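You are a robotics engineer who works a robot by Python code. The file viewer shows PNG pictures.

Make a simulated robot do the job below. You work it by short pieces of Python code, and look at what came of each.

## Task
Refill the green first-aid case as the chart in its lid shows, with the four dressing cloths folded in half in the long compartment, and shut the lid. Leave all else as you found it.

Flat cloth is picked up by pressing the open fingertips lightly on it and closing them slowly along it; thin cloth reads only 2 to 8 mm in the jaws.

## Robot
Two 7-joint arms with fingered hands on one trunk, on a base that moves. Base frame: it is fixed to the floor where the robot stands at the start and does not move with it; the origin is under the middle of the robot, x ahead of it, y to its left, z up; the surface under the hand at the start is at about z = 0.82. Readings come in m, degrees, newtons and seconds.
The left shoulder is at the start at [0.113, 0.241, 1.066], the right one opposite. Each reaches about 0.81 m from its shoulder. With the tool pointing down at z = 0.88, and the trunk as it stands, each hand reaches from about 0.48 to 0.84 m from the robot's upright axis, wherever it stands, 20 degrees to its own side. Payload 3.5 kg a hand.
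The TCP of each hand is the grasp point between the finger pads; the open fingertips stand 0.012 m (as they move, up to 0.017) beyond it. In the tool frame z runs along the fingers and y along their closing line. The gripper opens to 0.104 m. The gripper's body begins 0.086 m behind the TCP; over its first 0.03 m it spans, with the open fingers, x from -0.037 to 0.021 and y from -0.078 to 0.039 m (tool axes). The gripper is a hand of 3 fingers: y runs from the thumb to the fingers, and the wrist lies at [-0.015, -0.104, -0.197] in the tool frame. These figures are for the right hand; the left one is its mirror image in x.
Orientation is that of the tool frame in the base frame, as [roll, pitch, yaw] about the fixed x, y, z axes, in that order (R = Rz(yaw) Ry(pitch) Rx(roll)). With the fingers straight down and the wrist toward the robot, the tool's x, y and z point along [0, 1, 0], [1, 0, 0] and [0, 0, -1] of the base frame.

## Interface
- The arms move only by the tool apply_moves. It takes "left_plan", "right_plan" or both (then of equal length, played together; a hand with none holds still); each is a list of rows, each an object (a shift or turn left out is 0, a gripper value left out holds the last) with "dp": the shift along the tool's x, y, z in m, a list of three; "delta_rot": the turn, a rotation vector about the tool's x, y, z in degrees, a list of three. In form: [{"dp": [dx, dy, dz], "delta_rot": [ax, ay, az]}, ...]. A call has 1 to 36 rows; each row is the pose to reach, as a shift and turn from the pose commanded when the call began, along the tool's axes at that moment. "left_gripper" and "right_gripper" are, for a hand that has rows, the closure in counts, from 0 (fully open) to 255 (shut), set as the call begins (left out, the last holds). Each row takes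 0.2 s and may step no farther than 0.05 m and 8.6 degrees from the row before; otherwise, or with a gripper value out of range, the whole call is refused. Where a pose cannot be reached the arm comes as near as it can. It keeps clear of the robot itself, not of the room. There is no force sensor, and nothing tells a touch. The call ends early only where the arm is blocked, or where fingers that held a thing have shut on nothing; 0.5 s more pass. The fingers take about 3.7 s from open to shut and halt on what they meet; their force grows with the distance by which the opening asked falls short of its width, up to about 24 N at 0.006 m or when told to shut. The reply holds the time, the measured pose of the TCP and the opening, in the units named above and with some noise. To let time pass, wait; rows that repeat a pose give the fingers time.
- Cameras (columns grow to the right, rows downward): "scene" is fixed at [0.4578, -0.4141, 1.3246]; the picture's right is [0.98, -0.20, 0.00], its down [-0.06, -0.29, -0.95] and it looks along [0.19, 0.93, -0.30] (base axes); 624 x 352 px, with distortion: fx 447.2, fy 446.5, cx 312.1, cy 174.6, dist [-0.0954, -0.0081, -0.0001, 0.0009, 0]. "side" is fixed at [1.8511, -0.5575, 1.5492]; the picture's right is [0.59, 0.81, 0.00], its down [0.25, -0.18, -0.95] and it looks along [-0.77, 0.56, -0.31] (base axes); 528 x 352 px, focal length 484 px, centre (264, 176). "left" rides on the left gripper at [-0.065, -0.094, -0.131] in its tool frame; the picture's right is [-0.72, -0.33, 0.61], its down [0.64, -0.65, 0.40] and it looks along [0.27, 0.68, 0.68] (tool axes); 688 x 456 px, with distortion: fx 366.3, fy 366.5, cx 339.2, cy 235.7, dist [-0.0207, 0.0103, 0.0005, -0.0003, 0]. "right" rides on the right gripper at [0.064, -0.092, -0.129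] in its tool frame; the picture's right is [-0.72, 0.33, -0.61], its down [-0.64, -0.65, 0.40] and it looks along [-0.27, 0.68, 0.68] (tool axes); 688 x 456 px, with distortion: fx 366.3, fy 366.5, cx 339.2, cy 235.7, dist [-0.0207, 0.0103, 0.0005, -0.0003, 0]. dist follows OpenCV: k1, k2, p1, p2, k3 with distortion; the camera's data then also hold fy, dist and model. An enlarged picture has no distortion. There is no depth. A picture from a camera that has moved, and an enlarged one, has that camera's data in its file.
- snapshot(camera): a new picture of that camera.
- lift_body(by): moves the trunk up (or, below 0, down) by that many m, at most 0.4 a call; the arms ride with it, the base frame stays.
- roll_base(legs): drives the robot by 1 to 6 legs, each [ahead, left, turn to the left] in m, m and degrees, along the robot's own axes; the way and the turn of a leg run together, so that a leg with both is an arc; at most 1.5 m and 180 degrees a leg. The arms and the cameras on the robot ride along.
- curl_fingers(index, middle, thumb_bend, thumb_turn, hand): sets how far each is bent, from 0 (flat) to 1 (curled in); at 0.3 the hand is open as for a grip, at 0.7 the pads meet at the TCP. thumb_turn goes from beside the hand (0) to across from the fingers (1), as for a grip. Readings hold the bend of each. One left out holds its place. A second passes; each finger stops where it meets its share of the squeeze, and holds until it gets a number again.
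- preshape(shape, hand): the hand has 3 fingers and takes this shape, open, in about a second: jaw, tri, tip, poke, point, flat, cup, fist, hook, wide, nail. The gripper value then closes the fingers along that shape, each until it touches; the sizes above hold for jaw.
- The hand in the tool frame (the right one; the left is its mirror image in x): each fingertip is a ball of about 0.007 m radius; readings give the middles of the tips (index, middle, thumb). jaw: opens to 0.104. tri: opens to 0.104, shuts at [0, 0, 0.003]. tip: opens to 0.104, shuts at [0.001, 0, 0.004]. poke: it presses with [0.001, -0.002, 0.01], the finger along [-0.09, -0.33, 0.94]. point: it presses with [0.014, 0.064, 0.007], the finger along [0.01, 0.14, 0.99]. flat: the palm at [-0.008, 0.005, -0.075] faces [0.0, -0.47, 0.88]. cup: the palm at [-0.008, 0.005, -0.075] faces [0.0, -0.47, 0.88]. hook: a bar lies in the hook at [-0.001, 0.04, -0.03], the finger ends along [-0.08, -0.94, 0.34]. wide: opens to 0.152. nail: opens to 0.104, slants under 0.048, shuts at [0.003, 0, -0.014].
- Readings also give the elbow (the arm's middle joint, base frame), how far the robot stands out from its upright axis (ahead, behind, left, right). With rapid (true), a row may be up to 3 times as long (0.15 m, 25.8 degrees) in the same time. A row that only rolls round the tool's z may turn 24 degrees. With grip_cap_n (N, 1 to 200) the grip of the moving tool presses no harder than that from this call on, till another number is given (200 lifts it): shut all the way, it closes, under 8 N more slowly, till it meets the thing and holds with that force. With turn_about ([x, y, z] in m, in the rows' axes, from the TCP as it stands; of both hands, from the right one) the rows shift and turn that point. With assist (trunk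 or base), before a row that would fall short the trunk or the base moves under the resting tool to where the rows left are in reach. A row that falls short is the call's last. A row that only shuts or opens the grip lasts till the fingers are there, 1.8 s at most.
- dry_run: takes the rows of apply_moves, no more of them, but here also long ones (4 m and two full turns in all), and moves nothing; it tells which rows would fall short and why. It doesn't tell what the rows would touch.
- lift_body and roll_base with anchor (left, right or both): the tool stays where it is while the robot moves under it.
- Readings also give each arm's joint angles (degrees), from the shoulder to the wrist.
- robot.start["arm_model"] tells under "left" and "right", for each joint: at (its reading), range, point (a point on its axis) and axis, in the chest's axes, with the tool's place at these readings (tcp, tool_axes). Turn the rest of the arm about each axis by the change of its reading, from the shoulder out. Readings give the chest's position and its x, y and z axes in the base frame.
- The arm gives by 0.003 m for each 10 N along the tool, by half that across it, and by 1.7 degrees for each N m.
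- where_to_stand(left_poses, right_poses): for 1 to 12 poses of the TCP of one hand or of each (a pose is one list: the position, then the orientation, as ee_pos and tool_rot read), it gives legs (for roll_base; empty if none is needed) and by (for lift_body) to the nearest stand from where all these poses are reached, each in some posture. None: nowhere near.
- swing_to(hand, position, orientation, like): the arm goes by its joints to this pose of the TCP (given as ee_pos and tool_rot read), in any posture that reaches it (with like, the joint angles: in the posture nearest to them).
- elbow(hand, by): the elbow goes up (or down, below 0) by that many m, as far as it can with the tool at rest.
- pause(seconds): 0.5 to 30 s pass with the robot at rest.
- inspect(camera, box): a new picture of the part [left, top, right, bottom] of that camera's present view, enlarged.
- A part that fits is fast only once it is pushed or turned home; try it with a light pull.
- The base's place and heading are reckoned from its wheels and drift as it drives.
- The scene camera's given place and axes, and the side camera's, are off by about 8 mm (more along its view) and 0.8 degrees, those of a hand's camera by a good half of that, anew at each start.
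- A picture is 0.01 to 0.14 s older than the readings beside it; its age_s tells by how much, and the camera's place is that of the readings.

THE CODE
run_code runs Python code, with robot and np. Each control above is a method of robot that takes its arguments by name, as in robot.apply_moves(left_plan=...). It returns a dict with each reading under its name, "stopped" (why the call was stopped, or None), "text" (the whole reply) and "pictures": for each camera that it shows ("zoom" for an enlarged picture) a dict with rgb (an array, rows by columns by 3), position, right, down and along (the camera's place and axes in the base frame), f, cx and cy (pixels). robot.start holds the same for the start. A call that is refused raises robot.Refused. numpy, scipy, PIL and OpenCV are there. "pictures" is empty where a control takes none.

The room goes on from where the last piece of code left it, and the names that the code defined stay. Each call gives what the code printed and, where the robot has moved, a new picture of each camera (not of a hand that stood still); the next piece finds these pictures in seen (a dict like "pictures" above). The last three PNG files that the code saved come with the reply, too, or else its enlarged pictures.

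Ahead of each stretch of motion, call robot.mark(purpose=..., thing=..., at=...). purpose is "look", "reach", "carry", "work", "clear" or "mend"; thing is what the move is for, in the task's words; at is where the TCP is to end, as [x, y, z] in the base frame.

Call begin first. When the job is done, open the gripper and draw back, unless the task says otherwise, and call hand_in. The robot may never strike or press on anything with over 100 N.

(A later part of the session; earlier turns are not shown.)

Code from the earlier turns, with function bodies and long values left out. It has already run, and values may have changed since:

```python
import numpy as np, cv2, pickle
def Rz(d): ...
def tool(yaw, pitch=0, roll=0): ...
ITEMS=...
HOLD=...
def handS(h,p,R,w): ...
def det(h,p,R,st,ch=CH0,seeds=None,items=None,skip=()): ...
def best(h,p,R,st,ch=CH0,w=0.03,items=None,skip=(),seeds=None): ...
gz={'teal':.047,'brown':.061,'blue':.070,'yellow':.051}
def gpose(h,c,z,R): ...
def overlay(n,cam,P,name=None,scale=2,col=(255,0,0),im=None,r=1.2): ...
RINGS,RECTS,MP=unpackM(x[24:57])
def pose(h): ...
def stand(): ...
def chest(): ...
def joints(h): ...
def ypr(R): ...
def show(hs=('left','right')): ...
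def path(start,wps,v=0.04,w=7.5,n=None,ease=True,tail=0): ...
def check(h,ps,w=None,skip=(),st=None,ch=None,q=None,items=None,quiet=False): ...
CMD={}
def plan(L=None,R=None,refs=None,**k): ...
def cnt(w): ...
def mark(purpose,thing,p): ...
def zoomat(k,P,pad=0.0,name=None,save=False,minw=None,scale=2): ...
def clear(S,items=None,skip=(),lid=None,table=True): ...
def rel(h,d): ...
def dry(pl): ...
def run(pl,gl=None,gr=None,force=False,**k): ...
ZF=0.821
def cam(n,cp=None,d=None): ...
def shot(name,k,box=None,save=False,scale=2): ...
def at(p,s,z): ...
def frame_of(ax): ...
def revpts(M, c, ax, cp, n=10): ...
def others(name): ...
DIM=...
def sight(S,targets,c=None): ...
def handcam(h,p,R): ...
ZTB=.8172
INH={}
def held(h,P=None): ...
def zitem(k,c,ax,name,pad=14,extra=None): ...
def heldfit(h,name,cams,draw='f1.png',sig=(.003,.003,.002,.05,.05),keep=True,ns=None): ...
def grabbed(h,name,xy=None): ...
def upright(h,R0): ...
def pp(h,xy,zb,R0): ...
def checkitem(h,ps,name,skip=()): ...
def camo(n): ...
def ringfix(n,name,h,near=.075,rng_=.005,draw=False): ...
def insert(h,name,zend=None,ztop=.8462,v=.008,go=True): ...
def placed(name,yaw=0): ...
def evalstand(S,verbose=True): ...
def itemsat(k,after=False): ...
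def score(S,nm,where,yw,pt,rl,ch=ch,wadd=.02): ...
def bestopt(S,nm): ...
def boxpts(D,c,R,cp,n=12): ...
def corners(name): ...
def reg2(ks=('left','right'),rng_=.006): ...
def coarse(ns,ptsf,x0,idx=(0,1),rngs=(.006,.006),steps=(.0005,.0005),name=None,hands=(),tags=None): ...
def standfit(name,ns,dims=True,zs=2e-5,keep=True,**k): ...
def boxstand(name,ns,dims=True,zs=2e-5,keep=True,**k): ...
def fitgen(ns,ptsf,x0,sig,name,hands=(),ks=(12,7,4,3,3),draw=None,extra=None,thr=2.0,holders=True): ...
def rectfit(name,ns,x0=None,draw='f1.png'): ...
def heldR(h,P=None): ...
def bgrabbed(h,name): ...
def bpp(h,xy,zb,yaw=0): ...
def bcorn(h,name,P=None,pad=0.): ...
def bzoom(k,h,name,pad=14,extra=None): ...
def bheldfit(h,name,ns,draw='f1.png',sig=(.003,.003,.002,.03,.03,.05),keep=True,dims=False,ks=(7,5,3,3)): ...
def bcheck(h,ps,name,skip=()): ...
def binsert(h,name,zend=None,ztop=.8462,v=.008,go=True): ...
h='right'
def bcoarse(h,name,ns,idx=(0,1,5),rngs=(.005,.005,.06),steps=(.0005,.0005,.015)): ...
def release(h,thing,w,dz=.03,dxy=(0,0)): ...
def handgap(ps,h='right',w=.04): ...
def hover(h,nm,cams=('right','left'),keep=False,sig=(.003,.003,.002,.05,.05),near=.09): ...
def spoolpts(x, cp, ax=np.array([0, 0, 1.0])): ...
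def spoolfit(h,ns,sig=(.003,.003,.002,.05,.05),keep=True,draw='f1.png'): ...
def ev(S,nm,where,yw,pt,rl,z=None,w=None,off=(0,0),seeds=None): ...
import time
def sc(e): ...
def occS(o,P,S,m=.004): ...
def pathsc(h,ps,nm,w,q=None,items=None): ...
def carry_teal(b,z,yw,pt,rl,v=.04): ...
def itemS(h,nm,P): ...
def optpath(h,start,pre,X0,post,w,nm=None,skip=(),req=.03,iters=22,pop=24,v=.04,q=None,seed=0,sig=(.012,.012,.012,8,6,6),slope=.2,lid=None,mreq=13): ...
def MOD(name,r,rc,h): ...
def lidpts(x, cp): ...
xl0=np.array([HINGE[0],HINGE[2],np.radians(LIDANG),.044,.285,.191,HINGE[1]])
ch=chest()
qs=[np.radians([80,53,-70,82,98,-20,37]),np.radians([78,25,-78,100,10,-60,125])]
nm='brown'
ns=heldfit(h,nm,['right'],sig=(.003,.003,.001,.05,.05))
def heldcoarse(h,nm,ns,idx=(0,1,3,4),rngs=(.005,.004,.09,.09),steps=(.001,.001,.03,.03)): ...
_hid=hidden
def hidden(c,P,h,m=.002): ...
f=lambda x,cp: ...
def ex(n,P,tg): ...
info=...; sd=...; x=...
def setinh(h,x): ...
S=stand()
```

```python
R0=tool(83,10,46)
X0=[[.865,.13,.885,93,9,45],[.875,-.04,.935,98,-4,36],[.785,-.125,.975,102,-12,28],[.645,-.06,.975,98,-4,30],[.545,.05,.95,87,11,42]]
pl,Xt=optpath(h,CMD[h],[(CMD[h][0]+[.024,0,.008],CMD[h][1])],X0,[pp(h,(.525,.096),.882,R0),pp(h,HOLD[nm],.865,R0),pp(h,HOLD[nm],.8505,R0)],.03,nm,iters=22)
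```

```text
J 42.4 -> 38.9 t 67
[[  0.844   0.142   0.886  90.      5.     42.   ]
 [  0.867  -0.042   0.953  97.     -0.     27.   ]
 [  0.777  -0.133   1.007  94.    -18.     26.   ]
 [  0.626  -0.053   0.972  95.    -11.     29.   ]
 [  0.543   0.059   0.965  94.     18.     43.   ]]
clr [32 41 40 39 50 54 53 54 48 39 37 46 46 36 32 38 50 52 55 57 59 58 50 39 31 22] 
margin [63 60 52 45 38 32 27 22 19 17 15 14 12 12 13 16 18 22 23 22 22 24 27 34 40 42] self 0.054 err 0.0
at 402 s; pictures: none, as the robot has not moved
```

```python
ps=pl[h][1]; check(h,ps,w=.03,skip=(nm,)); checkitem(h,ps,nm); print(handgap(ps),np.array([held(h,P)[0] for P in ps[:4]]).round(3)); assert handgap(ps)>.035
mark('carry','brown iodine bottle',pp(h,HOLD[nm],ZF,R0)[0]); run(pl); show((h,))
ns=hover(h,nm,cams=('right','left','scene'))
```

```text
right: n=24 ikerr=0.0000 margin=(12, 11) hand=(0.0223, 'sargi', 23) arm=(0.03, 'lid', 23) self=(0.053, 22) qend=[ 84.  22. -77. 102.  18. -63. 115.]
  item (0.0228, 'lid', 0)
0.174 [[0.809 0.167 0.824]
 [0.84  0.148 0.839]
 [0.855 0.114 0.855]
 [0.865 0.078 0.869]]
  dry: every row is in reach
  right at [0.5233 0.0995 0.8919] [86.28 14.5  43.9 ] err mm [-0.   0.2 -0.2] w 0.0216
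t 407.1 stand [ 0.5881 -0.5388 92.0795] chest [ 0.0943 -0.0016  1.0727]
  right [0.5233 0.0995 0.8919] [86.28 14.5  43.9 ] w 0.0216 q [85.6, 22.6, -79.2, 102.2, 18.2, -61.9, 116.4] tips [[0.0074, 0.016, 0.0037], [-0.0101, 0.0176, 0.0035], [0.0005, -0.0193, 0.0033]]
('right', [0.4, -0.6], 127, 0.41)
('left', [-2.7, -0.1], 206, 0.12)
('scene', [-0.1, 0.2], 226, 0.09)
brown bottom [0.5218 0.0992 0.8506] shift mm [-2.8  0.3  0.3] tilt deg [ 2.9 -1.7] [('right', 42, 0.44), ('left', 60, 0.53), ('scene', 55, 0.68)]
at 407 s; pictures: scene, right, side, f1.png
```

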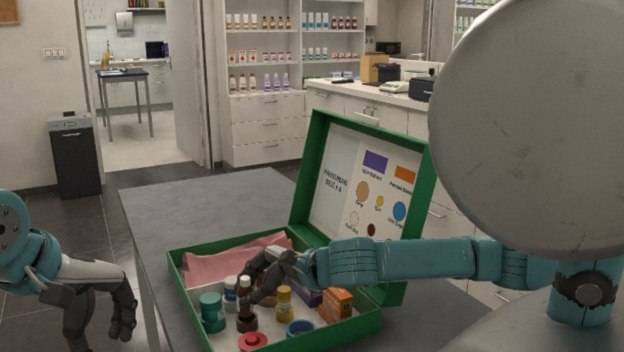

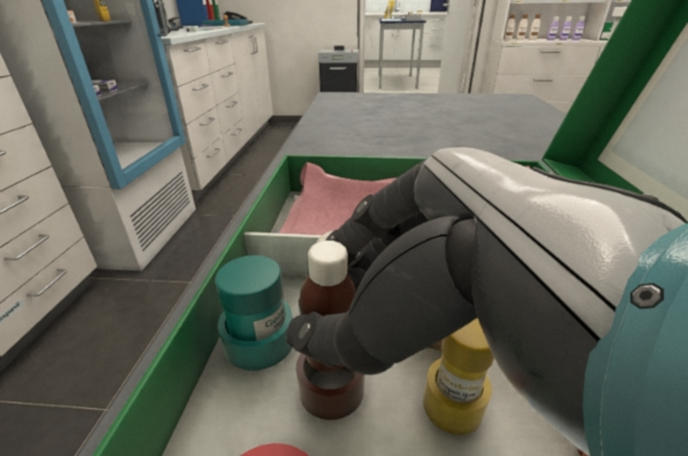

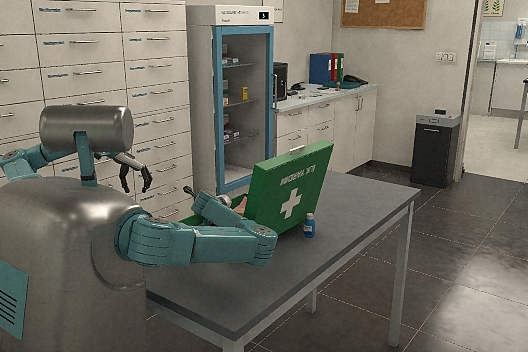

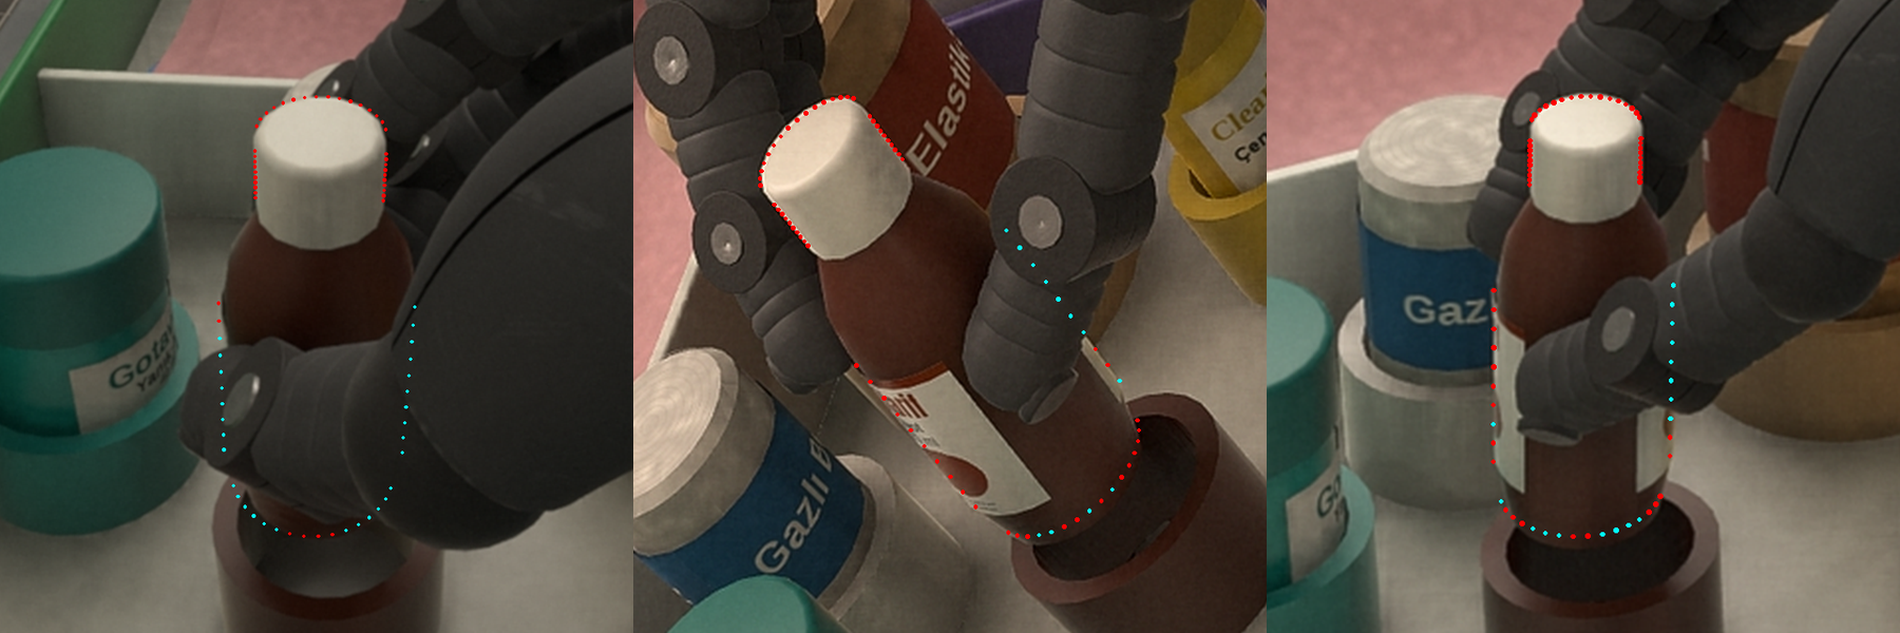

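```python
def MODb(r,rc,H): return dict(secs=[(r,.008,.036),(rc,H-.011,H-.003)],top=(rc,H-.0005),bot=(r-.0018,.0008))
f=lambda x,cp:revpts(MODb(*x[5:]),x[:3],np.array([x[3],x[4],1.]),cp)
x,info,sd=fitgen(ns,f,np.array([.5213,.0998,.8500,.05,-.03,.0148,.0087,.0715]),(.003,.003,.002,.06,.06,.001,.001,.002),nm,ks=(5,4,3,3),hands=(h,),draw='f1.png',thr=1.5); print(x[:3].round(4),np.degrees(x[3:5]).round(1),x[5:].round(4),info,sd.round(4))
```

```text
[0.5229 0.1012 0.8494] [ 1.8 -3.5] [0.0143 0.0088 0.0722] [('right', 42, 0.3), ('left', 65, 0.35), ('scene', 64, 0.47)] [0.0001 0.0002 0.0001 0.0022 0.0028 0.0001 0.     0.0002]
at 407 s; pictures: f1.png
```

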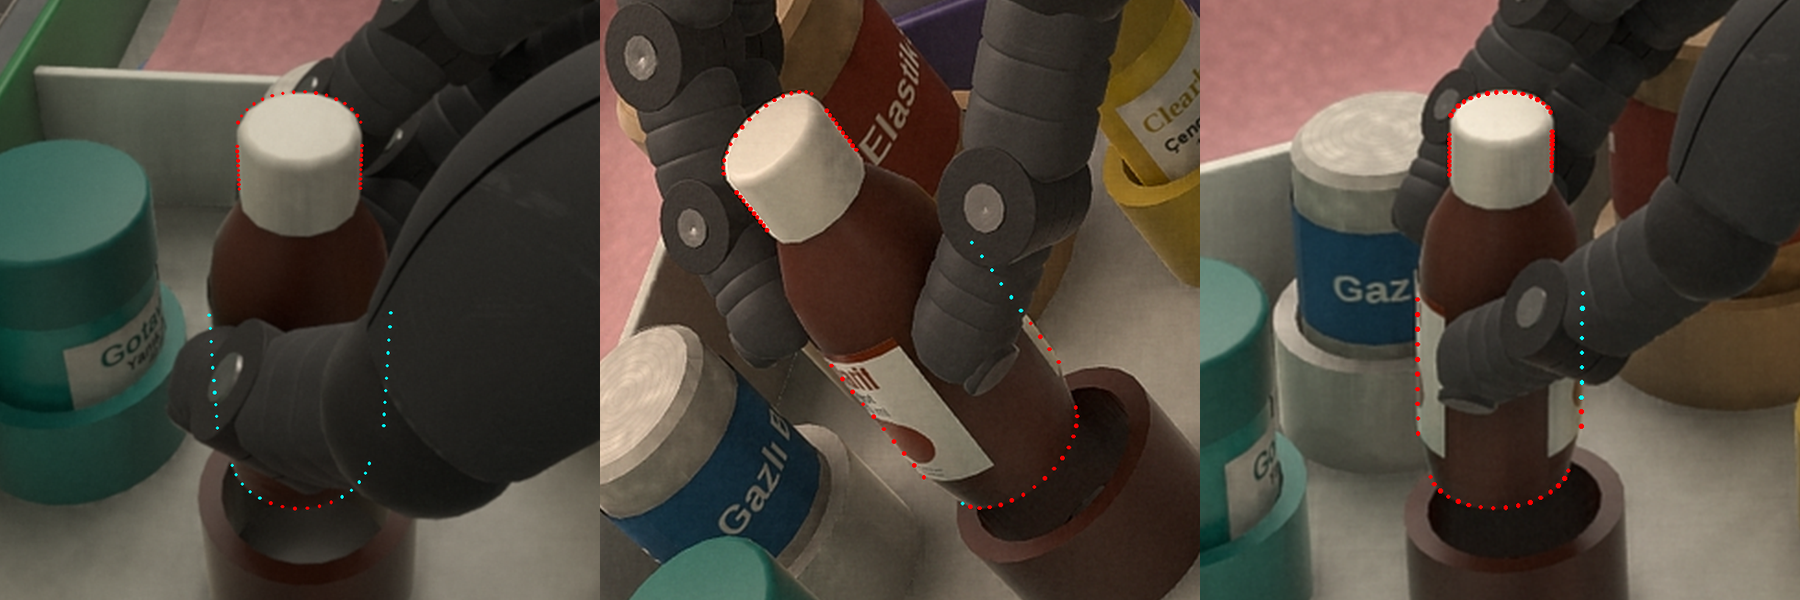

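```python
setinh(h,np.r_[.5227,.1009,.8495,np.radians([2.0,-3.2])]); DIM[nm]=[.0143,.0088,.072]
p,R=pose(h)
for dy in(-6,-3,0,3):
    P=pp(h,HOLD[nm],ZF,Rz(dy)@R); print(dy,ypr(P[1]),clear(handS(h,*P,.03),None,(nm,)),clear(handS(h,*P,.039),None,(nm,)),det(h,*P,stand(),chest(),seeds=[joints(h)],skip=(nm,)))
```

```text
-6 [77.5  10.41 41.62] (0.0104, 'yellow') (0.0111, 'yellow') [ 83  19 -80 100  16 -69 119] m=42 self=0.048 env=(0.0373, 'lid') d=0.42
-3 [80.5  10.41 41.62] (0.0121, 'yellow') (0.0128, 'yellow') [ 84  20 -80 100  18 -65 117] m=43 self=0.050 env=(0.033, 'lid') d=0.42
0 [83.5  10.41 41.62] (0.014, 'yellow') (0.0131, 'sargi') [ 84  22 -80  99  20 -61 114] m=45 self=0.052 env=(0.0268, 'lid') d=0.42
3 [86.5  10.41 41.62] (0.0124, 'sargi') (0.011, 'sargi') [ 85  23 -80  99  22 -58 112] m=45 self=0.054 env=(0.0207, 'lid') d=0.42
at 407 s; pictures: none, as the robot has not moved
```

```python
a=pp(h,HOLD[nm],.8445,R); run({h:(CMD[h],path(CMD[h],[(a[0]+[0,0,.003],a[1]),a],n=3))})
def hoverb(h,nm,modf,cams=('right','left','scene'),sig=(.003,.003,.002,.05,.05),ks=(5,4,3,3)):
    r=RINGS[nm][2]+.008; RP=np.array([[HOLD[nm][0]+i*r,HOLD[nm][1]+j*r,.835] for i in(-1,1) for j in(-1,1)])
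    ns=[zitem(k,*held(h),nm,16 if k in('left','right') else 5,RP) for k in cams]
    for n in ns: print(ringfix(n,nm,h,near=.09))
    c,ax=held(h); f=lambda x,cp:revpts(modf(*DIM[nm]),x[:3],np.array([x[3],x[4],1.]),cp)
    x,info,sd=fitgen(ns,f,np.r_[c,ax[:2]/ax[2]],sig,nm,ks=ks,hands=(h,),draw='f1.png',thr=1.5); print(x[:3].round(4),'off mm',((x[:2]-HOLD[nm])*1e3).round(1),np.degrees(x[3:5]).round(1),info); return x,ns
x,ns=hoverb(h,nm,MODb)
```

```text
dry: every row is in reach
  right at [0.5238 0.1004 0.8868] [83.38 10.3  41.5 ] err mm [ 0.3  0.9 -0.1] w 0.0216
('right', [0.4, -0.5], 119, 0.38)
('left', [-2.6, -0.0], 201, 0.11)
('scene', [-0.1, 0.2], 225, 0.11)
[0.5248 0.0997 0.8444] off mm [0.4 1.2] [-0.1 -0.2] [('right', 41, 0.37), ('left', 66, 0.35), ('scene', 65, 0.4)]
at 408 s; pictures: scene, right, side, f1.png
```

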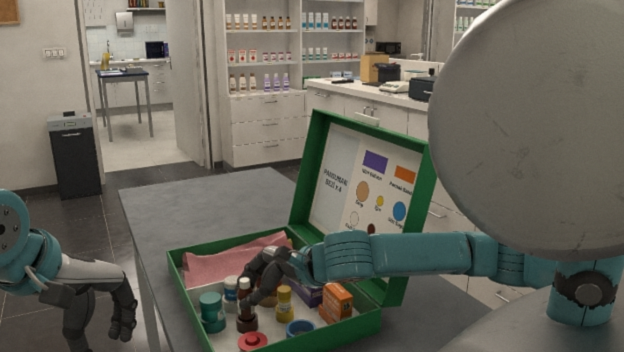

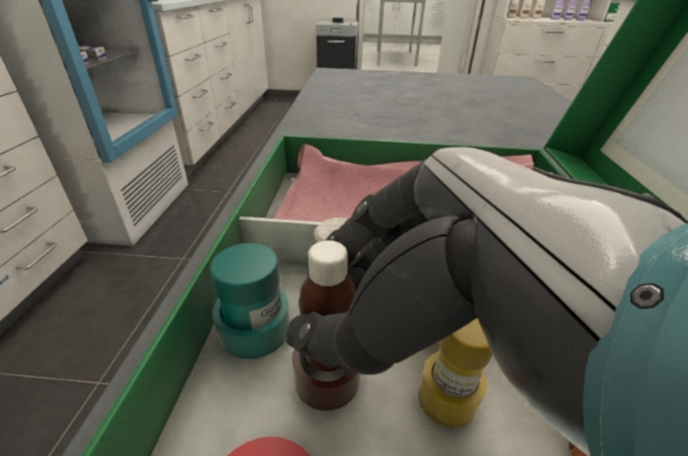

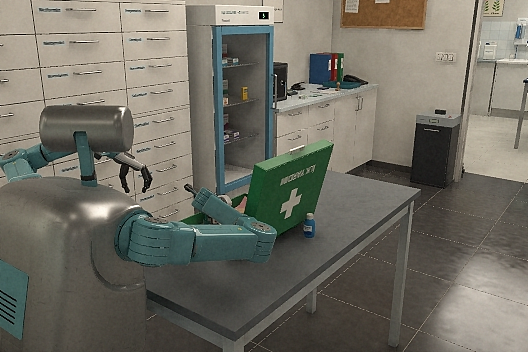

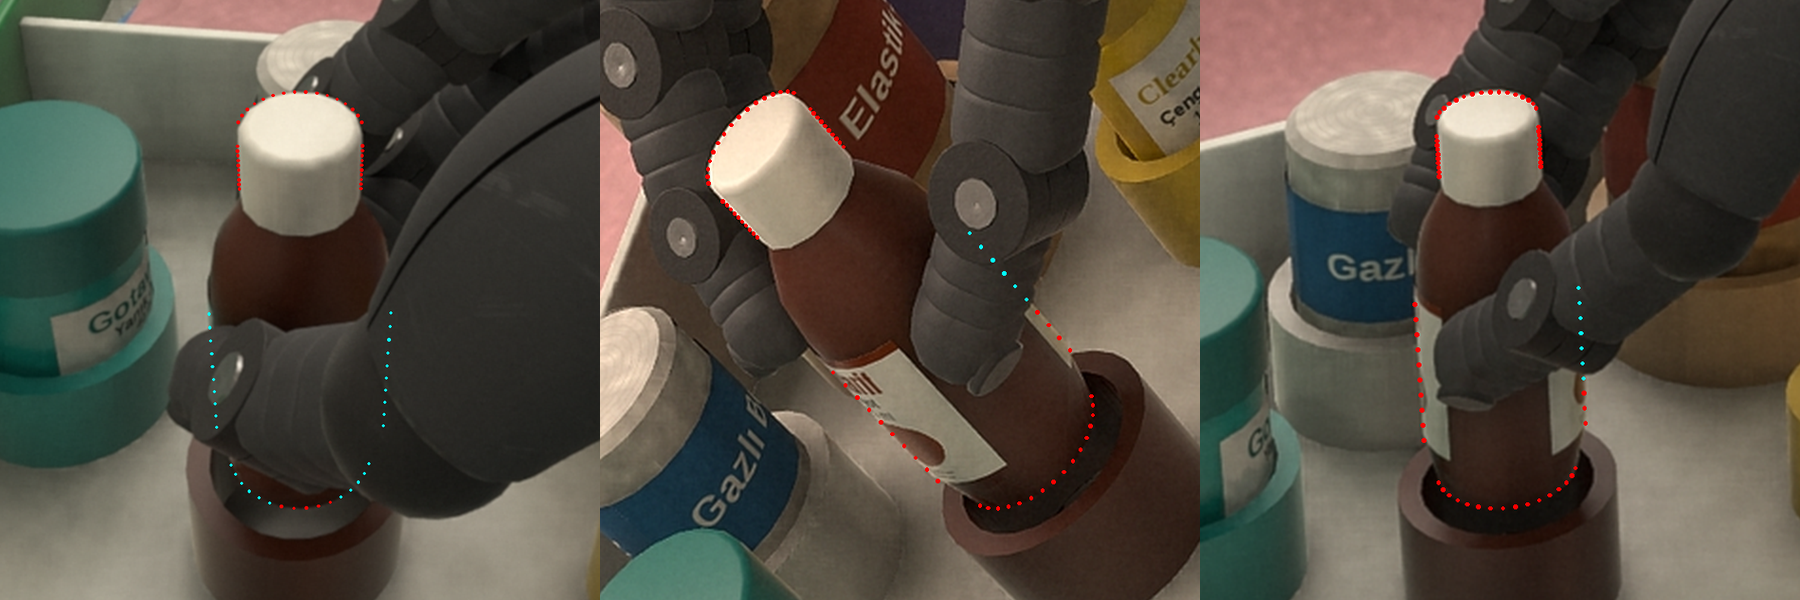

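```python
def slide(h,nm,x,zend=None,v=.008):
    setinh(h,x); zend=ZF+.0003 if zend is None else zend; p0,R_=CMD[h]; d=np.r_[np.array(HOLD[nm])-x[:2],0]
    a=(p0+d+[0,0,-.002],R_); b=(p0+d+[0,0,zend-x[2]],R_); ps=[a]+path(a,[b],v=v); check(h,ps,skip=(nm,)); run({h:(CMD[h],ps)}); print('bottom',held(h)[0].round(4))
slide(h,nm,x); show((h,))
x,ns=hoverb(h,nm,MODb,sig=(.003,.003,.002,.01,.01))
```

```text
right: n=6 ikerr=0.0000 margin=(43, 0) hand=(0.013, 'yellow', 5) arm=(0.0281, 'lid', 3) self=(0.051, 4) qend=[ 83.  21. -78. 100.  20. -62. 113.]
  dry: every row is in reach
  right at [0.5235 0.0991 0.8637] [83.38 10.3  41.5 ] err mm [ 0.4  0.8 -0.1] w 0.0205
bottom [0.5244 0.0985 0.8213]
t 409.6 stand [ 0.5881 -0.5388 92.0795] chest [ 0.0948 -0.0017  1.0716]
  right [0.5235 0.0991 0.8637] [83.38 10.3  41.5 ] w 0.0205 q [85.4, 21.6, -81.1, 99.6, 20.5, -61.6, 115.5] tips [[0.0051, 0.0156, 0.0037], [-0.0101, 0.0176, 0.0035], [0.0005, -0.0193, 0.0033]]
('right', [0.2, -0.4], 54, 0.13)
('left', [-2.7, 0.0], 168, 0.15)
('scene', [-0.1, 0.2], 221, 0.12)
[0.5245 0.0984 0.8214] off mm [ 0.2 -0.1] [-0.6 -0.6] [('right', 35, 0.47), ('left', 42, 0.43), ('scene', 42, 0.49)]
at 410 s; pictures: scene, right, side, f1.png
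```

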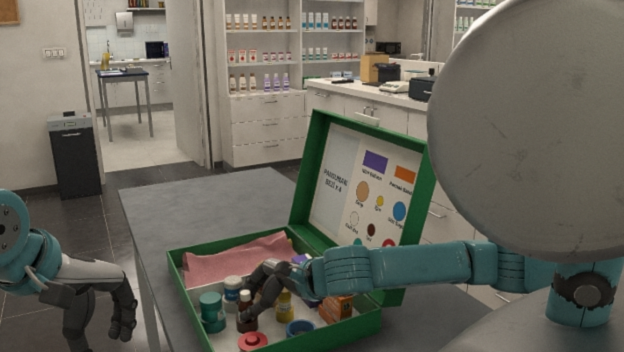

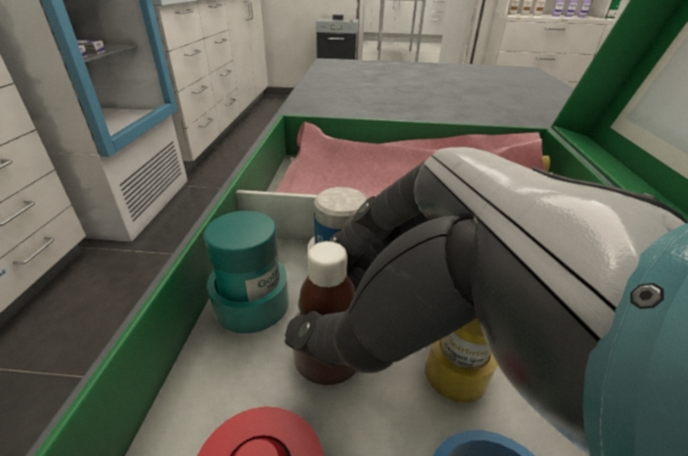

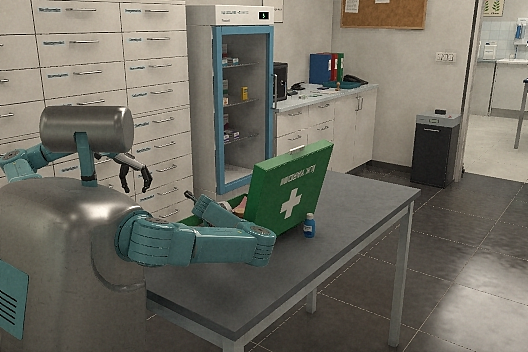

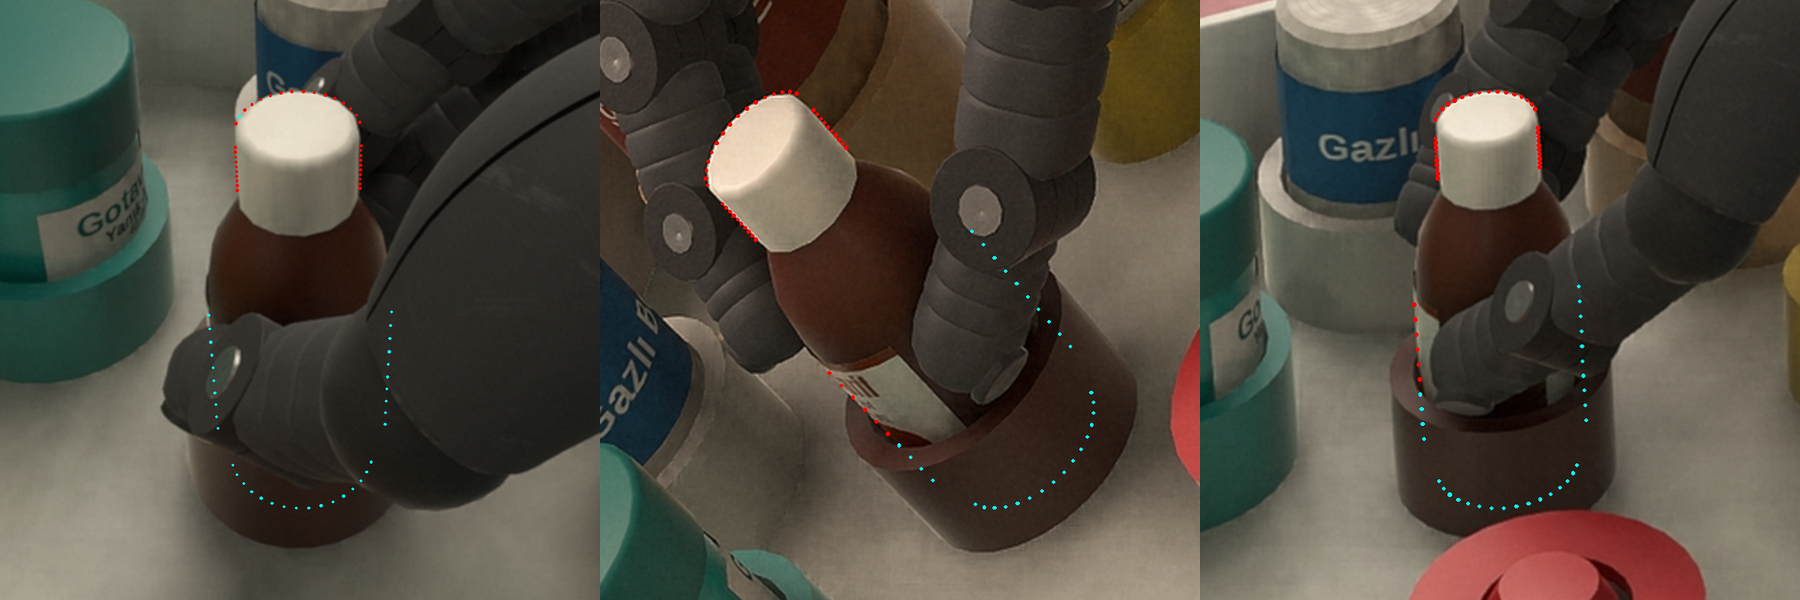

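```python
placed(nm); INH.pop(h); ITEMS[nm][3]=.072
p0,R_=CMD[h]; ps=[CMD[h]]+path(CMD[h],[(p0+[0,0,.045],R_)],n=3,ease=False)
for P in ps: print(clear(handS(h,*P,.04),None,('brown',)),clear(handS(h,*P,.04),None,()))
mark('clear','brown iodine bottle',ps[-1][0]); run({h:(CMD[h],ps)},None,cnt(.04))
t0=time.time(); S=stand(); ch=chest(); qs=[np.radians([90,30,-61,36,105,-41,7]),np.radians([85,34,-80,124,16,-78,128])]
res=[]; I=ITEMS
for z,wb in((.038,.04),(.043,.04),(.074,.0234)):
  for pt in(0,5,10,15,20):
    for rl in(25,30,35,40,45,50):
        b0=None
        for y in(85,90,95,100,105,110):
            R=tool(y,pt,rl); p=gpose('right',ITEMS['blue'][1],ZTB+z,R); c0=clear(handS('right',p,R,wb+.017),I,('blue',))
            if c0[0]<.005: continue
            s,q,d=best('right',p,R,S,ch,seeds=qs[:1],skip=('blue',),items=I); r=(round(float(min(s,c0[0]*2000,(.588-d)*1000)),1),y,c0,round(float(d),3)); b0=r if b0 is None or r[0]>b0[0] else b0
        if b0 is None or b0[0]<5: continue
        b=None
        for y in(45,55,65,75,85,95):
            R=tool(y,pt,rl); p=gpose('right',HOLD['blue'],ZF+z,R); c1=clear(handS('right',p,R,wb+.01),I,('blue',))
            if c1[0]<.004: continue
            s,q,d=best('right',p,R,S,ch,seeds=qs[1:],skip=('blue',),items=I)
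            tz=[round(float((p+R@np.array(t))[2]-ZF),3) for t in([.006,wb/2+.006,.004],[-.011,wb/2+.006,.004],[0,-wb/2-.008,.003])]
            r=(round(float(min(s,c1[0]*2000,b0[0])),1),z,pt,rl,b0,y,c1,float(s),tz); b=r if b is None or r[0]>b[0] else b
        if b: res.append(b)
res.sort(key=lambda r:-r[0]); [print(r) for r in res[:30]]; print(time.time()-t0)
```

```text
(0.0131, 'flaster') (0.0052, 'brown')
(0.0158, 'sargi') (0.0052, 'brown')
(0.0213, 'gauze') (0.0052, 'brown')
(0.0276, 'gauze') (0.0083, 'brown')
  dry: every row is in reach
  right at [0.5233 0.0987 0.9085] [83.28 10.3  41.4 ] err mm [ 0.2  0.4 -0.3] w 0.0403
(20.7, 0.074, 10, 50, (22.6, 85, (0.0113, 'lid'), 0.561), 95, (0.0121, 'lid'), 20.7, [0.083, 0.07, 0.075])
(19.6, 0.074, 15, 50, (28.1, 90, (0.0156, 'lid'), 0.56), 95, (0.0221, 'lid'), 19.6, [0.084, 0.071, 0.074])
(17.5, 0.074, 20, 50, (28.4, 95, (0.0174, 'lid'), 0.56), 95, (0.0223, 'case'), 17.5, [0.085, 0.072, 0.073])
(17.4, 0.074, 15, 45, (17.4, 95, (0.0157, 'lid'), 0.571), 95, (0.0229, 'case'), 19.4, [0.084, 0.072, 0.074])
(17.3, 0.074, 20, 40, (22.7, 100, (0.0117, 'lid'), 0.565), 95, (0.0213, 'case'), 17.3, [0.085, 0.074, 0.072])
(17.3, 0.074, 20, 45, (19.8, 95, (0.0099, 'lid'), 0.556), 95, (0.0218, 'case'), 17.3, [0.085, 0.073, 0.072])
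(15.8, 0.074, 10, 45, (15.8, 90, (0.0099, 'lid'), 0.572), 65, (0.0229, 'orange'), 17.5, [0.083, 0.071, 0.075])
(13.6, 0.074, 20, 35, (13.6, 105, (0.0116, 'lid'), 0.574), 75, (0.0223, 'case'), 18.1, [0.085, 0.075, 0.071])
(12.0, 0.074, 20, 25, (12.0, 110, (0.0068, 'lid'), 0.576), 75, (0.0215, 'case'), 13.0, [0.084, 0.077, 0.071])
(10.6, 0.074, 5, 50, (10.6, 85, (0.017, 'lid'), 0.577), 55, (0.0177, 'orange'), 17.1, [0.082, 0.069, 0.076])
(10.4, 0.074, 5, 45, (10.4, 85, (0.0052, 'lid'), 0.575), 55, (0.0204, 'orange'), 14.2, [0.082, 0.07, 0.076])
1.563835859298706
at 412 s; pictures: scene, right, side
```

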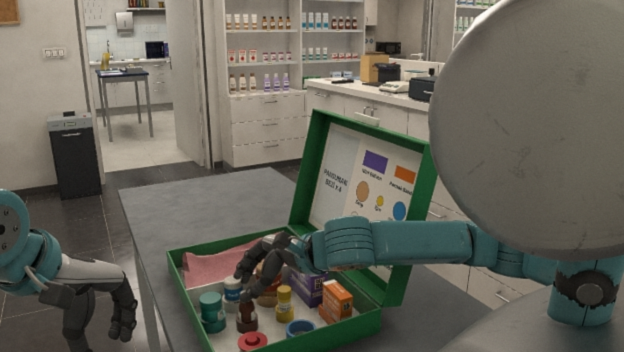

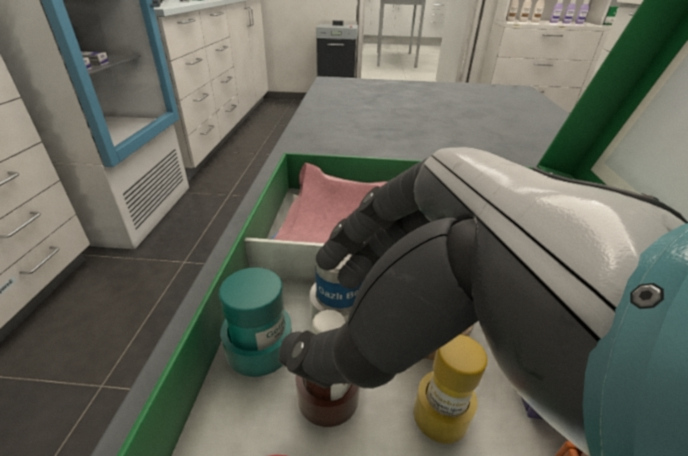

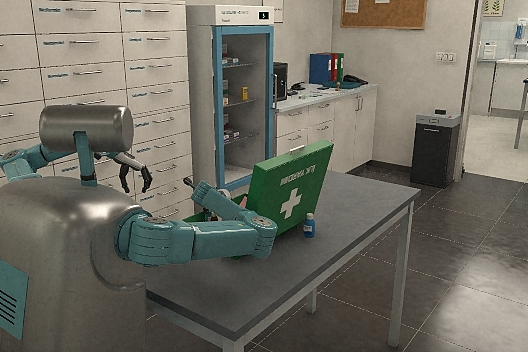

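```python
nm='blue'; gz[nm]=.0708; R=tool(90,11,45); g=gpose(h,ITEMS[nm][1],ZTB+gz[nm],R)+R[:,1]*.0012
pre=(g+[.03,0,.022],R)
for P in path(pre,[(g,R)],n=5,ease=False): print(clear(handS(h,*P,.043),{'cap':['c',ITEMS[nm][1],.0117,.0815,ZTB],'body':['c',ITEMS[nm][1],.02,.056,ZTB]},('table','lid')),clear(handS(h,*P,.043),None,(nm,)))
X0=[[.56,.04,.965,88,12,40],[.64,-.055,.975,95,-9,30],[.777,-.133,1.0,96,-16,27],[.872,-.04,.96,97,0,32],[.875,.17,.93,92,9,43]]
pl,Xt=optpath(h,CMD[h],[],X0,[pre],.043,None,iters=20)
ps=pl[h][1]; check(h,ps,w=.043); dry({h:(CMD[h],ps+[(g,R)])})
```

```text
(0.0145, 'cap') (0.0286, 'lid')
(0.0107, 'cap') (0.0239, 'lid')
(0.0084, 'cap') (0.0191, 'lid')
(0.0074, 'cap') (0.0144, 'lid')
(0.0077, 'cap') (0.0096, 'lid')
J 40.1 -> 40.1 t 47
[[  0.56    0.04    0.965  88.     12.     40.   ]
 [  0.64   -0.055   0.975  95.     -9.     30.   ]
 [  0.777  -0.133   1.     96.    -16.     27.   ]
 [  0.872  -0.04    0.96   97.      0.     32.   ]
 [  0.875   0.17    0.93   92.      9.     43.   ]]
clr [28 49 63 70 62 55 48 42 30 31 41 49 44 40 45 54 59 62 64 62 62 64 64 43 25 11] 
margin [36 29 23 20 19 19 19 16 14 12 11 11 13 15 18 22 27 33 39 46 54 60 58 57 47 28] self 0.057 err 0.0
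  right: n=24 ikerr=0.0000 margin=(11, 9) hand=(0.0109, 'blue', 23) arm=(0.0353, 'lid', 0) self=(0.055, 0) qend=[ 93.  30. -60.  30. 108. -45.   2.]
  dry: every row is in reach
at 412 s; pictures: scene, side
```

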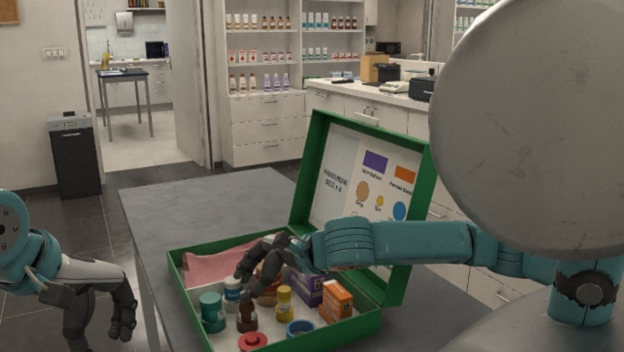

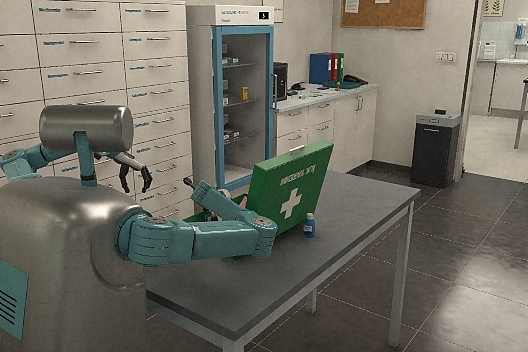

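```python
mark('reach','blue eye-wash bottle',g); run(pl,None,cnt(.043)); show((h,))
ns=[zoomat('right',corners(nm),16)]
x=standfit(nm,ns,dims=False,hands=(h,),draw='f1.png',keep=False)
fT4=shot('fT4','right'); c=cam(fT4); P=lidpts(xl0,None)[0]; P=P[(P-c['position'])@c['along']>.03]; overlay(fT4,c,P,'f2.png')
```

```text
dry: every row is in reach
  right at [0.8411 0.2773 0.9158] [90.18 10.9  45.  ] err mm [ 0.4 -0.4  0.4] w 0.0403
t 417.1 stand [ 0.5881 -0.5388 92.0795] chest [ 0.0945 -0.0016  1.0722]
  right [0.8411 0.2773 0.9158] [90.18 10.9  45.  ] w 0.0403 q [93.4, 29.9, -60.0, 30.3, 107.6, -45.0, 2.0] tips [[0.0063, 0.0279, 0.0036], [-0.0113, 0.028, 0.004], [0.0007, -0.0297, 0.0027]]
blue [0.807  0.2796 0.8172 0.02   0.0117 0.0815] [('right', 58, 0.62)]
at 417 s; pictures: scene, right, side, f1.png, f2.png
```

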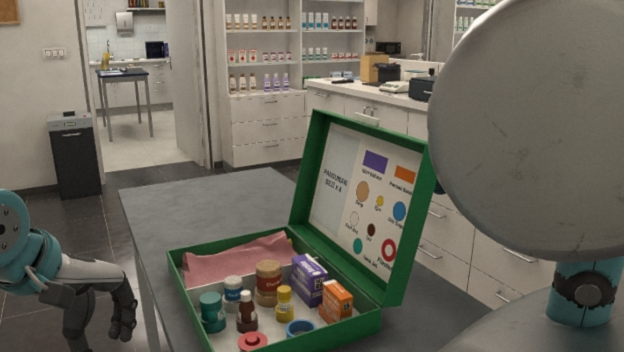

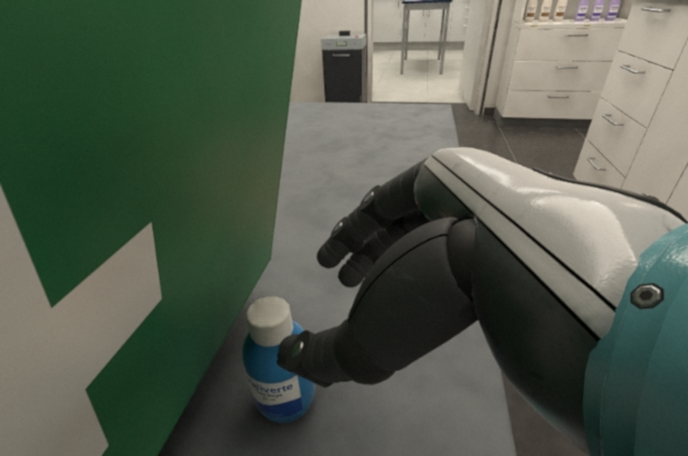

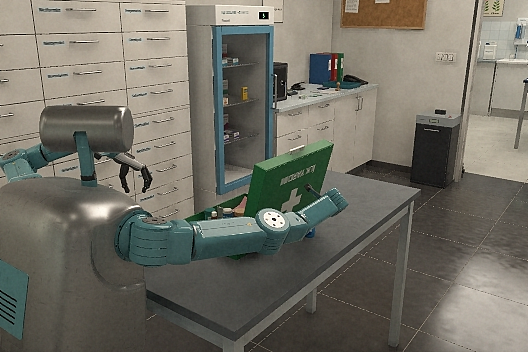

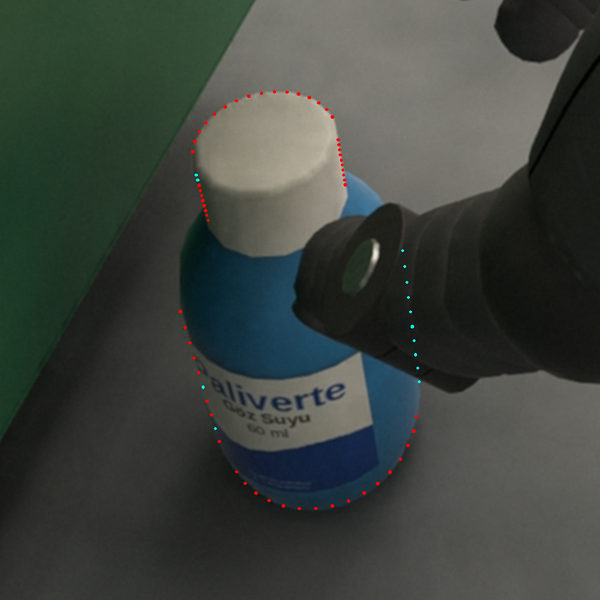

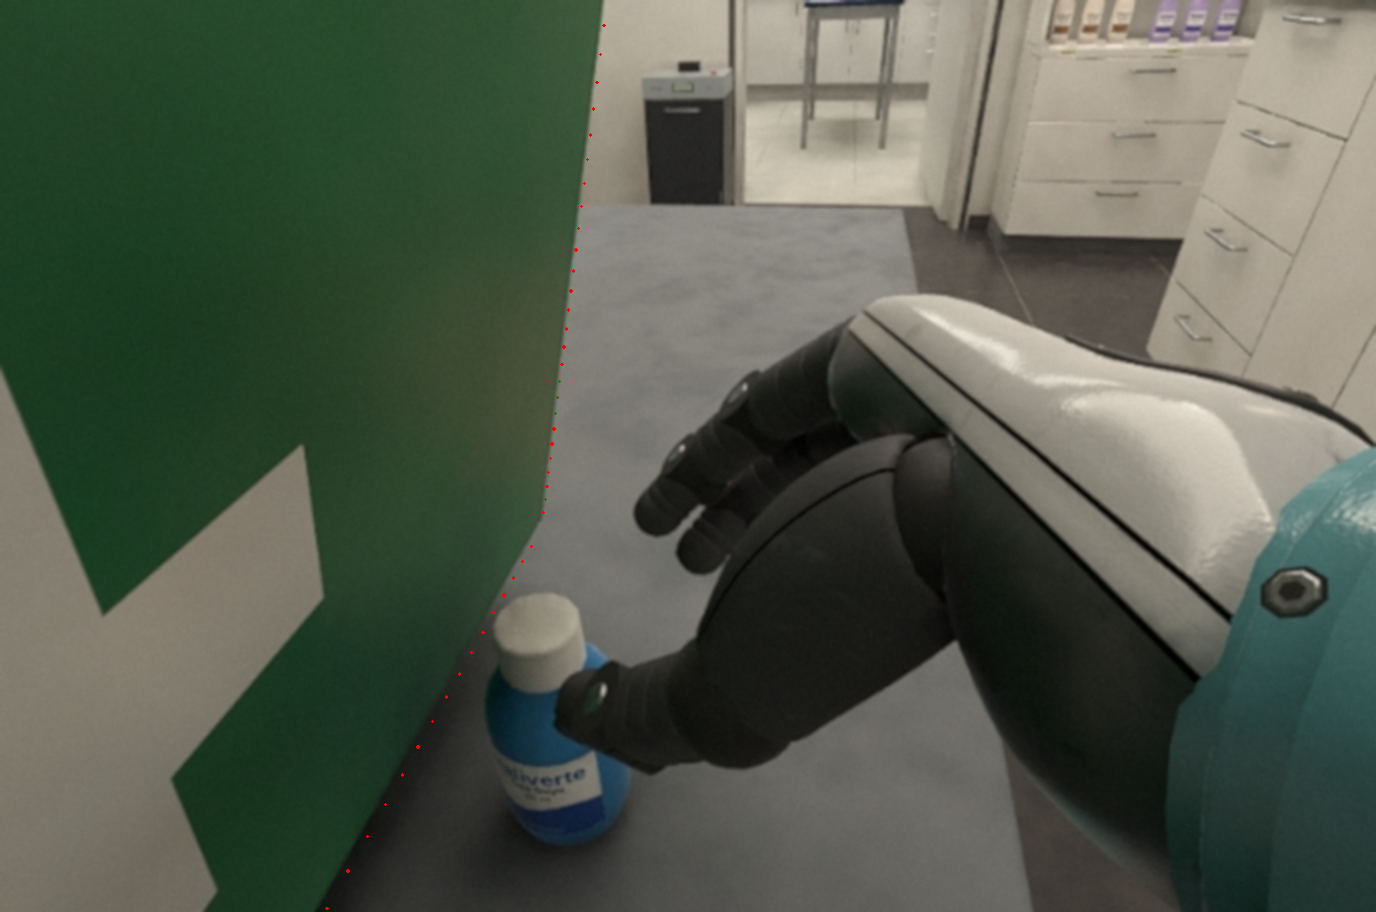

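```python
ITEMS[nm][1]=(x[0],x[1]-.0005); gz[nm]=.0715; g=gpose(h,ITEMS[nm][1],ZTB+gz[nm],R)+R[:,1]*.001
pl=plan(R=[(g,R)],refs=CMD,v=.016); check(h,pl[h][1],w=.043,skip=(nm,)); run(pl)
run(plan(R=[(g,R)],refs=CMD,n=1),None,255,grip_cap_n=15); show((h,))
grabbed(h,nm); ns=[zitem('right',*held(h),nm,16)]
heldcoarse(h,nm,ns,(0,1,3,4),(.003,.003,.09,.06),(.001,.001,.015,.03))
heldfit(h,nm,None,ns=ns,sig=(.003,.003,.0007,.05,.05))
```

```text
right: n=4 ikerr=0.0000 margin=(30, 0) hand=(0.0077, 'lid', 3) arm=(0.081, 'lid', 3) self=(0.063, 3) qend=[ 90.  29. -60.  35. 104. -40.   7.]
  dry: every row is in reach
  right at [0.8099 0.2796 0.8944] [89.98 10.9  44.9 ] err mm [1.  0.5 0.3] w 0.0403
  dry: every row is in reach
  right at [0.8095 0.2796 0.8944] [89.98 10.9  44.9 ] err mm [0.7 0.5 0.3] w 0.0168
t 420.4 stand [ 0.5881 -0.5388 92.0795] chest [ 0.0945 -0.0016  1.0722]
  right [0.8095 0.2796 0.8944] [89.98 10.9  44.9 ] w 0.0168 q [90.7, 28.5, -61.1, 34.3, 105.0, -40.3, 6.3] tips [[0.0055, 0.0147, 0.0038], [-0.0108, 0.0151, 0.004], [0.0008, -0.0173, 0.0031]]
coarse [0.806  0.2791 0.8172] [0.9 1.7]
blue bottom [0.8064 0.2793 0.8164] shift mm [ 0.3  0.2 -0.8] tilt deg [0.4 1.6] [('right', 49, 0.39)]
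at 420 s; pictures: scene, right, side, f1.png
```

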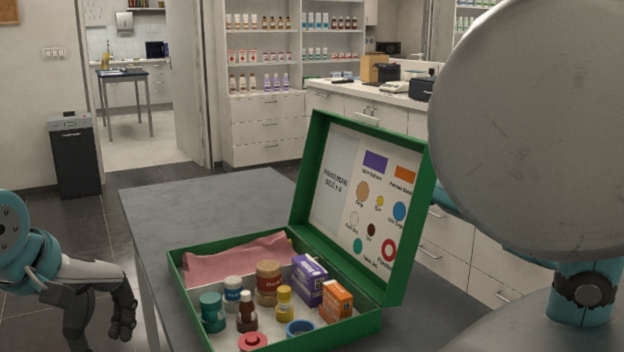

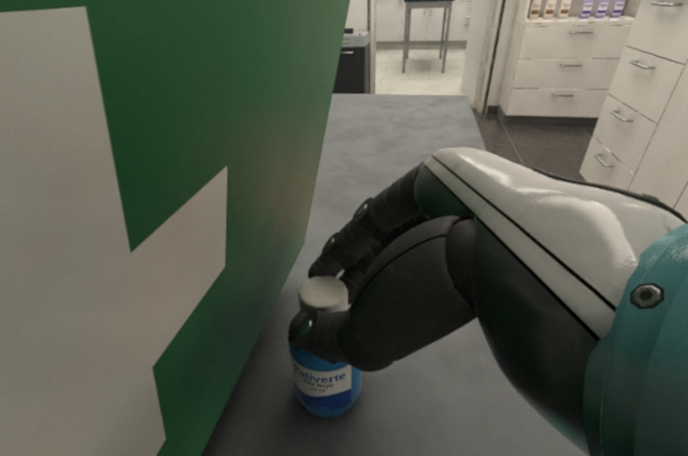

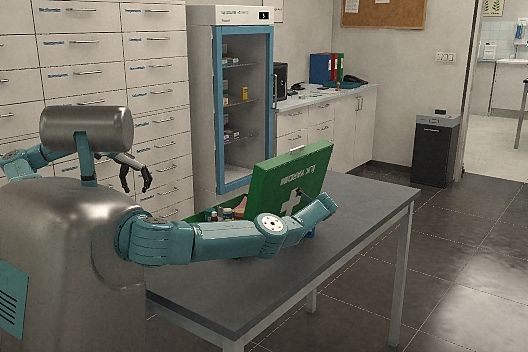

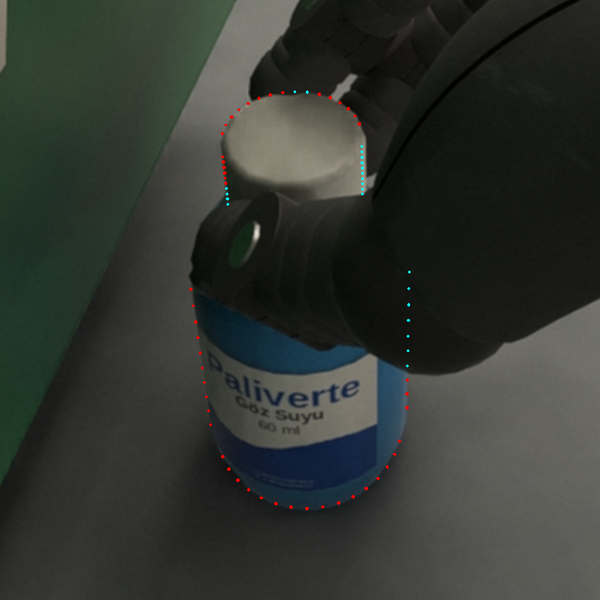

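```python
S=stand(); ch=chest()
for y in(55,62,68,75,82,90):
    for zb in(ZF,.875):
        P=pp(h,HOLD[nm],zb,tool(y,11,45)); print(y,zb,clear(handS(h,*P,.035),None,(nm,)),det(h,*P,S,ch,seeds=qs[1:],skip=(nm,)))
R0=tool(72,11,45)
X0=[[.868,.22,.925,91,9,44],[.875,-.03,.965,97,0,32],[.777,-.133,1.0,96,-16,27],[.655,-.07,.995,86,-6,34]]
pl,Xt=optpath(h,CMD[h],[(CMD[h][0]+[.022,-.002,.009],CMD[h][1])],X0,[pp(h,(.5955,.022),.884,R0),pp(h,HOLD[nm],.866,R0),pp(h,HOLD[nm],.8505,R0)],.025,nm,iters=22,v=.036)
```

```text
55 0.821 (0.022, 'orange') [  83   21  -81  124    8 -108  138] m=7 self=0.051 env=(0.0852, 'lid') d=0.33
55 0.875 (0.0623, 'orange') [  90   20  -77  125   16 -112  136] m=3 self=0.049 env=(0.0736, 'lid') d=0.32
62 0.821 (0.0224, 'orange') [  83   26  -81  126    9 -100  135] m=15 self=0.058 env=(0.0897, 'table') d=0.32
62 0.875 (0.0634, 'orange') [  90   25  -76  127   18 -104  133] m=11 self=0.057 env=(0.0804, 'lid') d=0.31
68 0.821 (0.0229, 'case') [ 83  30 -81 127  11 -92 132] m=17 self=0.064 env=(0.0928, 'lid') d=0.31
68 0.875 (0.0644, 'orange') [ 90  29 -76 129  20 -96 130] m=15 self=0.063 env=(0.0868, 'lid') d=0.30
75 0.821 (0.0222, 'case') [ 84  35 -80 128  14 -82 128] m=16 self=0.071 env=(0.092, 'lid') d=0.31
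75 0.875 (0.0659, 'orange') [ 90  34 -76 129  23 -86 126] m=15 self=0.070 env=(0.0872, 'lid') d=0.30
82 0.821 (0.0217, 'case') [ 84  39 -80 127  17 -71 123] m=17 self=0.076 env=(0.0828, 'lid') d=0.31
82 0.875 (0.0615, 'lid') [ 91  38 -76 129  27 -75 121] m=15 self=0.076 env=(0.0825, 'lid') d=0.30
90 0.821 (0.0214, 'case') [ 86  43 -80 125  22 -59 117] m=19 self=0.081 env=(0.066, 'lid') d=0.32
90 0.875 (0.0437, 'lid') [ 92  43 -76 126  32 -63 114] m=18 self=0.081 env=(0.0683, 'lid') d=0.31
J 49.6 -> 38.9 t 67
[[  0.856   0.245   0.908  90.      9.     44.   ]
 [  0.885  -0.028   0.97   89.    -10.     35.   ]
 [  0.78   -0.125   1.043  86.    -17.     31.   ]
 [  0.636  -0.057   1.038  82.    -15.     33.   ]]
clr [35 50 55 59 61 63 64 72 72 69 59 48 39 41 46 39 34 42 60 68 74 62 52 43 23 18] 
margin [33 47 59 61 61 57 51 44 38 33 27 22 18 15 13 13 14 17 20 21 19 16 14 12 14 15] self 0.068 err 0.0
at 420 s; pictures: none, as the robot has not moved
```

```python
R0=tool(84,11,45); X0=Xt.copy(); X0[2,3]=92; X0[3,3]=89; X0[1,3]=92
pl,Xt=optpath(h,CMD[h],[(CMD[h][0]+[.022,-.002,.009],CMD[h][1])],X0,[pp(h,(.5955,.022),.884,R0),pp(h,HOLD[nm],.866,R0),pp(h,HOLD[nm],.8505,R0)],.025,nm,iters=14,v=.036,sig=(.008,.008,.008,4,4,4))
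ps=pl[h][1]; check(h,ps,w=.025,skip=(nm,)); checkitem(h,ps,nm); print(handgap(ps)); print(np.array([held(h,P)[0] for P in ps]).round(3)[-10:]); dry(pl)
```

```text
J 38.6 -> 37.7 t 42
[[  0.864   0.254   0.909  88.      8.     43.   ]
 [  0.882  -0.021   0.978  88.     -7.     36.   ]
 [  0.779  -0.119   1.056  86.    -14.     34.   ]
 [  0.636  -0.049   1.049  89.    -12.     34.   ]]
clr [35 52 54 55 56 56 56 62 69 66 58 47 38 34 42 40 30 32 47 55 58 61 54 43 22 18] 
margin [31 40 54 63 64 59 52 45 39 33 29 24 20 17 14 13 14 16 20 24 23 20 17 14 15 16] self 0.067 err 0.0
  right: n=26 ikerr=0.0000 margin=(13, 15) hand=(0.0231, 'lid', 0) arm=(0.0705, 'lid', 20) self=(0.065, 0) qend=[ 88.  40. -77. 128.  24. -70. 120.]
  item (0.0184, 'case', 24)
0.245
[[ 0.732 -0.127  0.982]
 [ 0.7   -0.11   0.981]
 [ 0.671 -0.09   0.978]
 [ 0.645 -0.065  0.973]
 [ 0.627 -0.04   0.956]
 [ 0.615 -0.02   0.939]
 [ 0.605 -0.     0.918]
 [ 0.596  0.02   0.888]
 [ 0.594  0.027  0.863]
 [ 0.594  0.027  0.85 ]]
  dry: every row is in reach
at 420 s; pictures: scene, side
```

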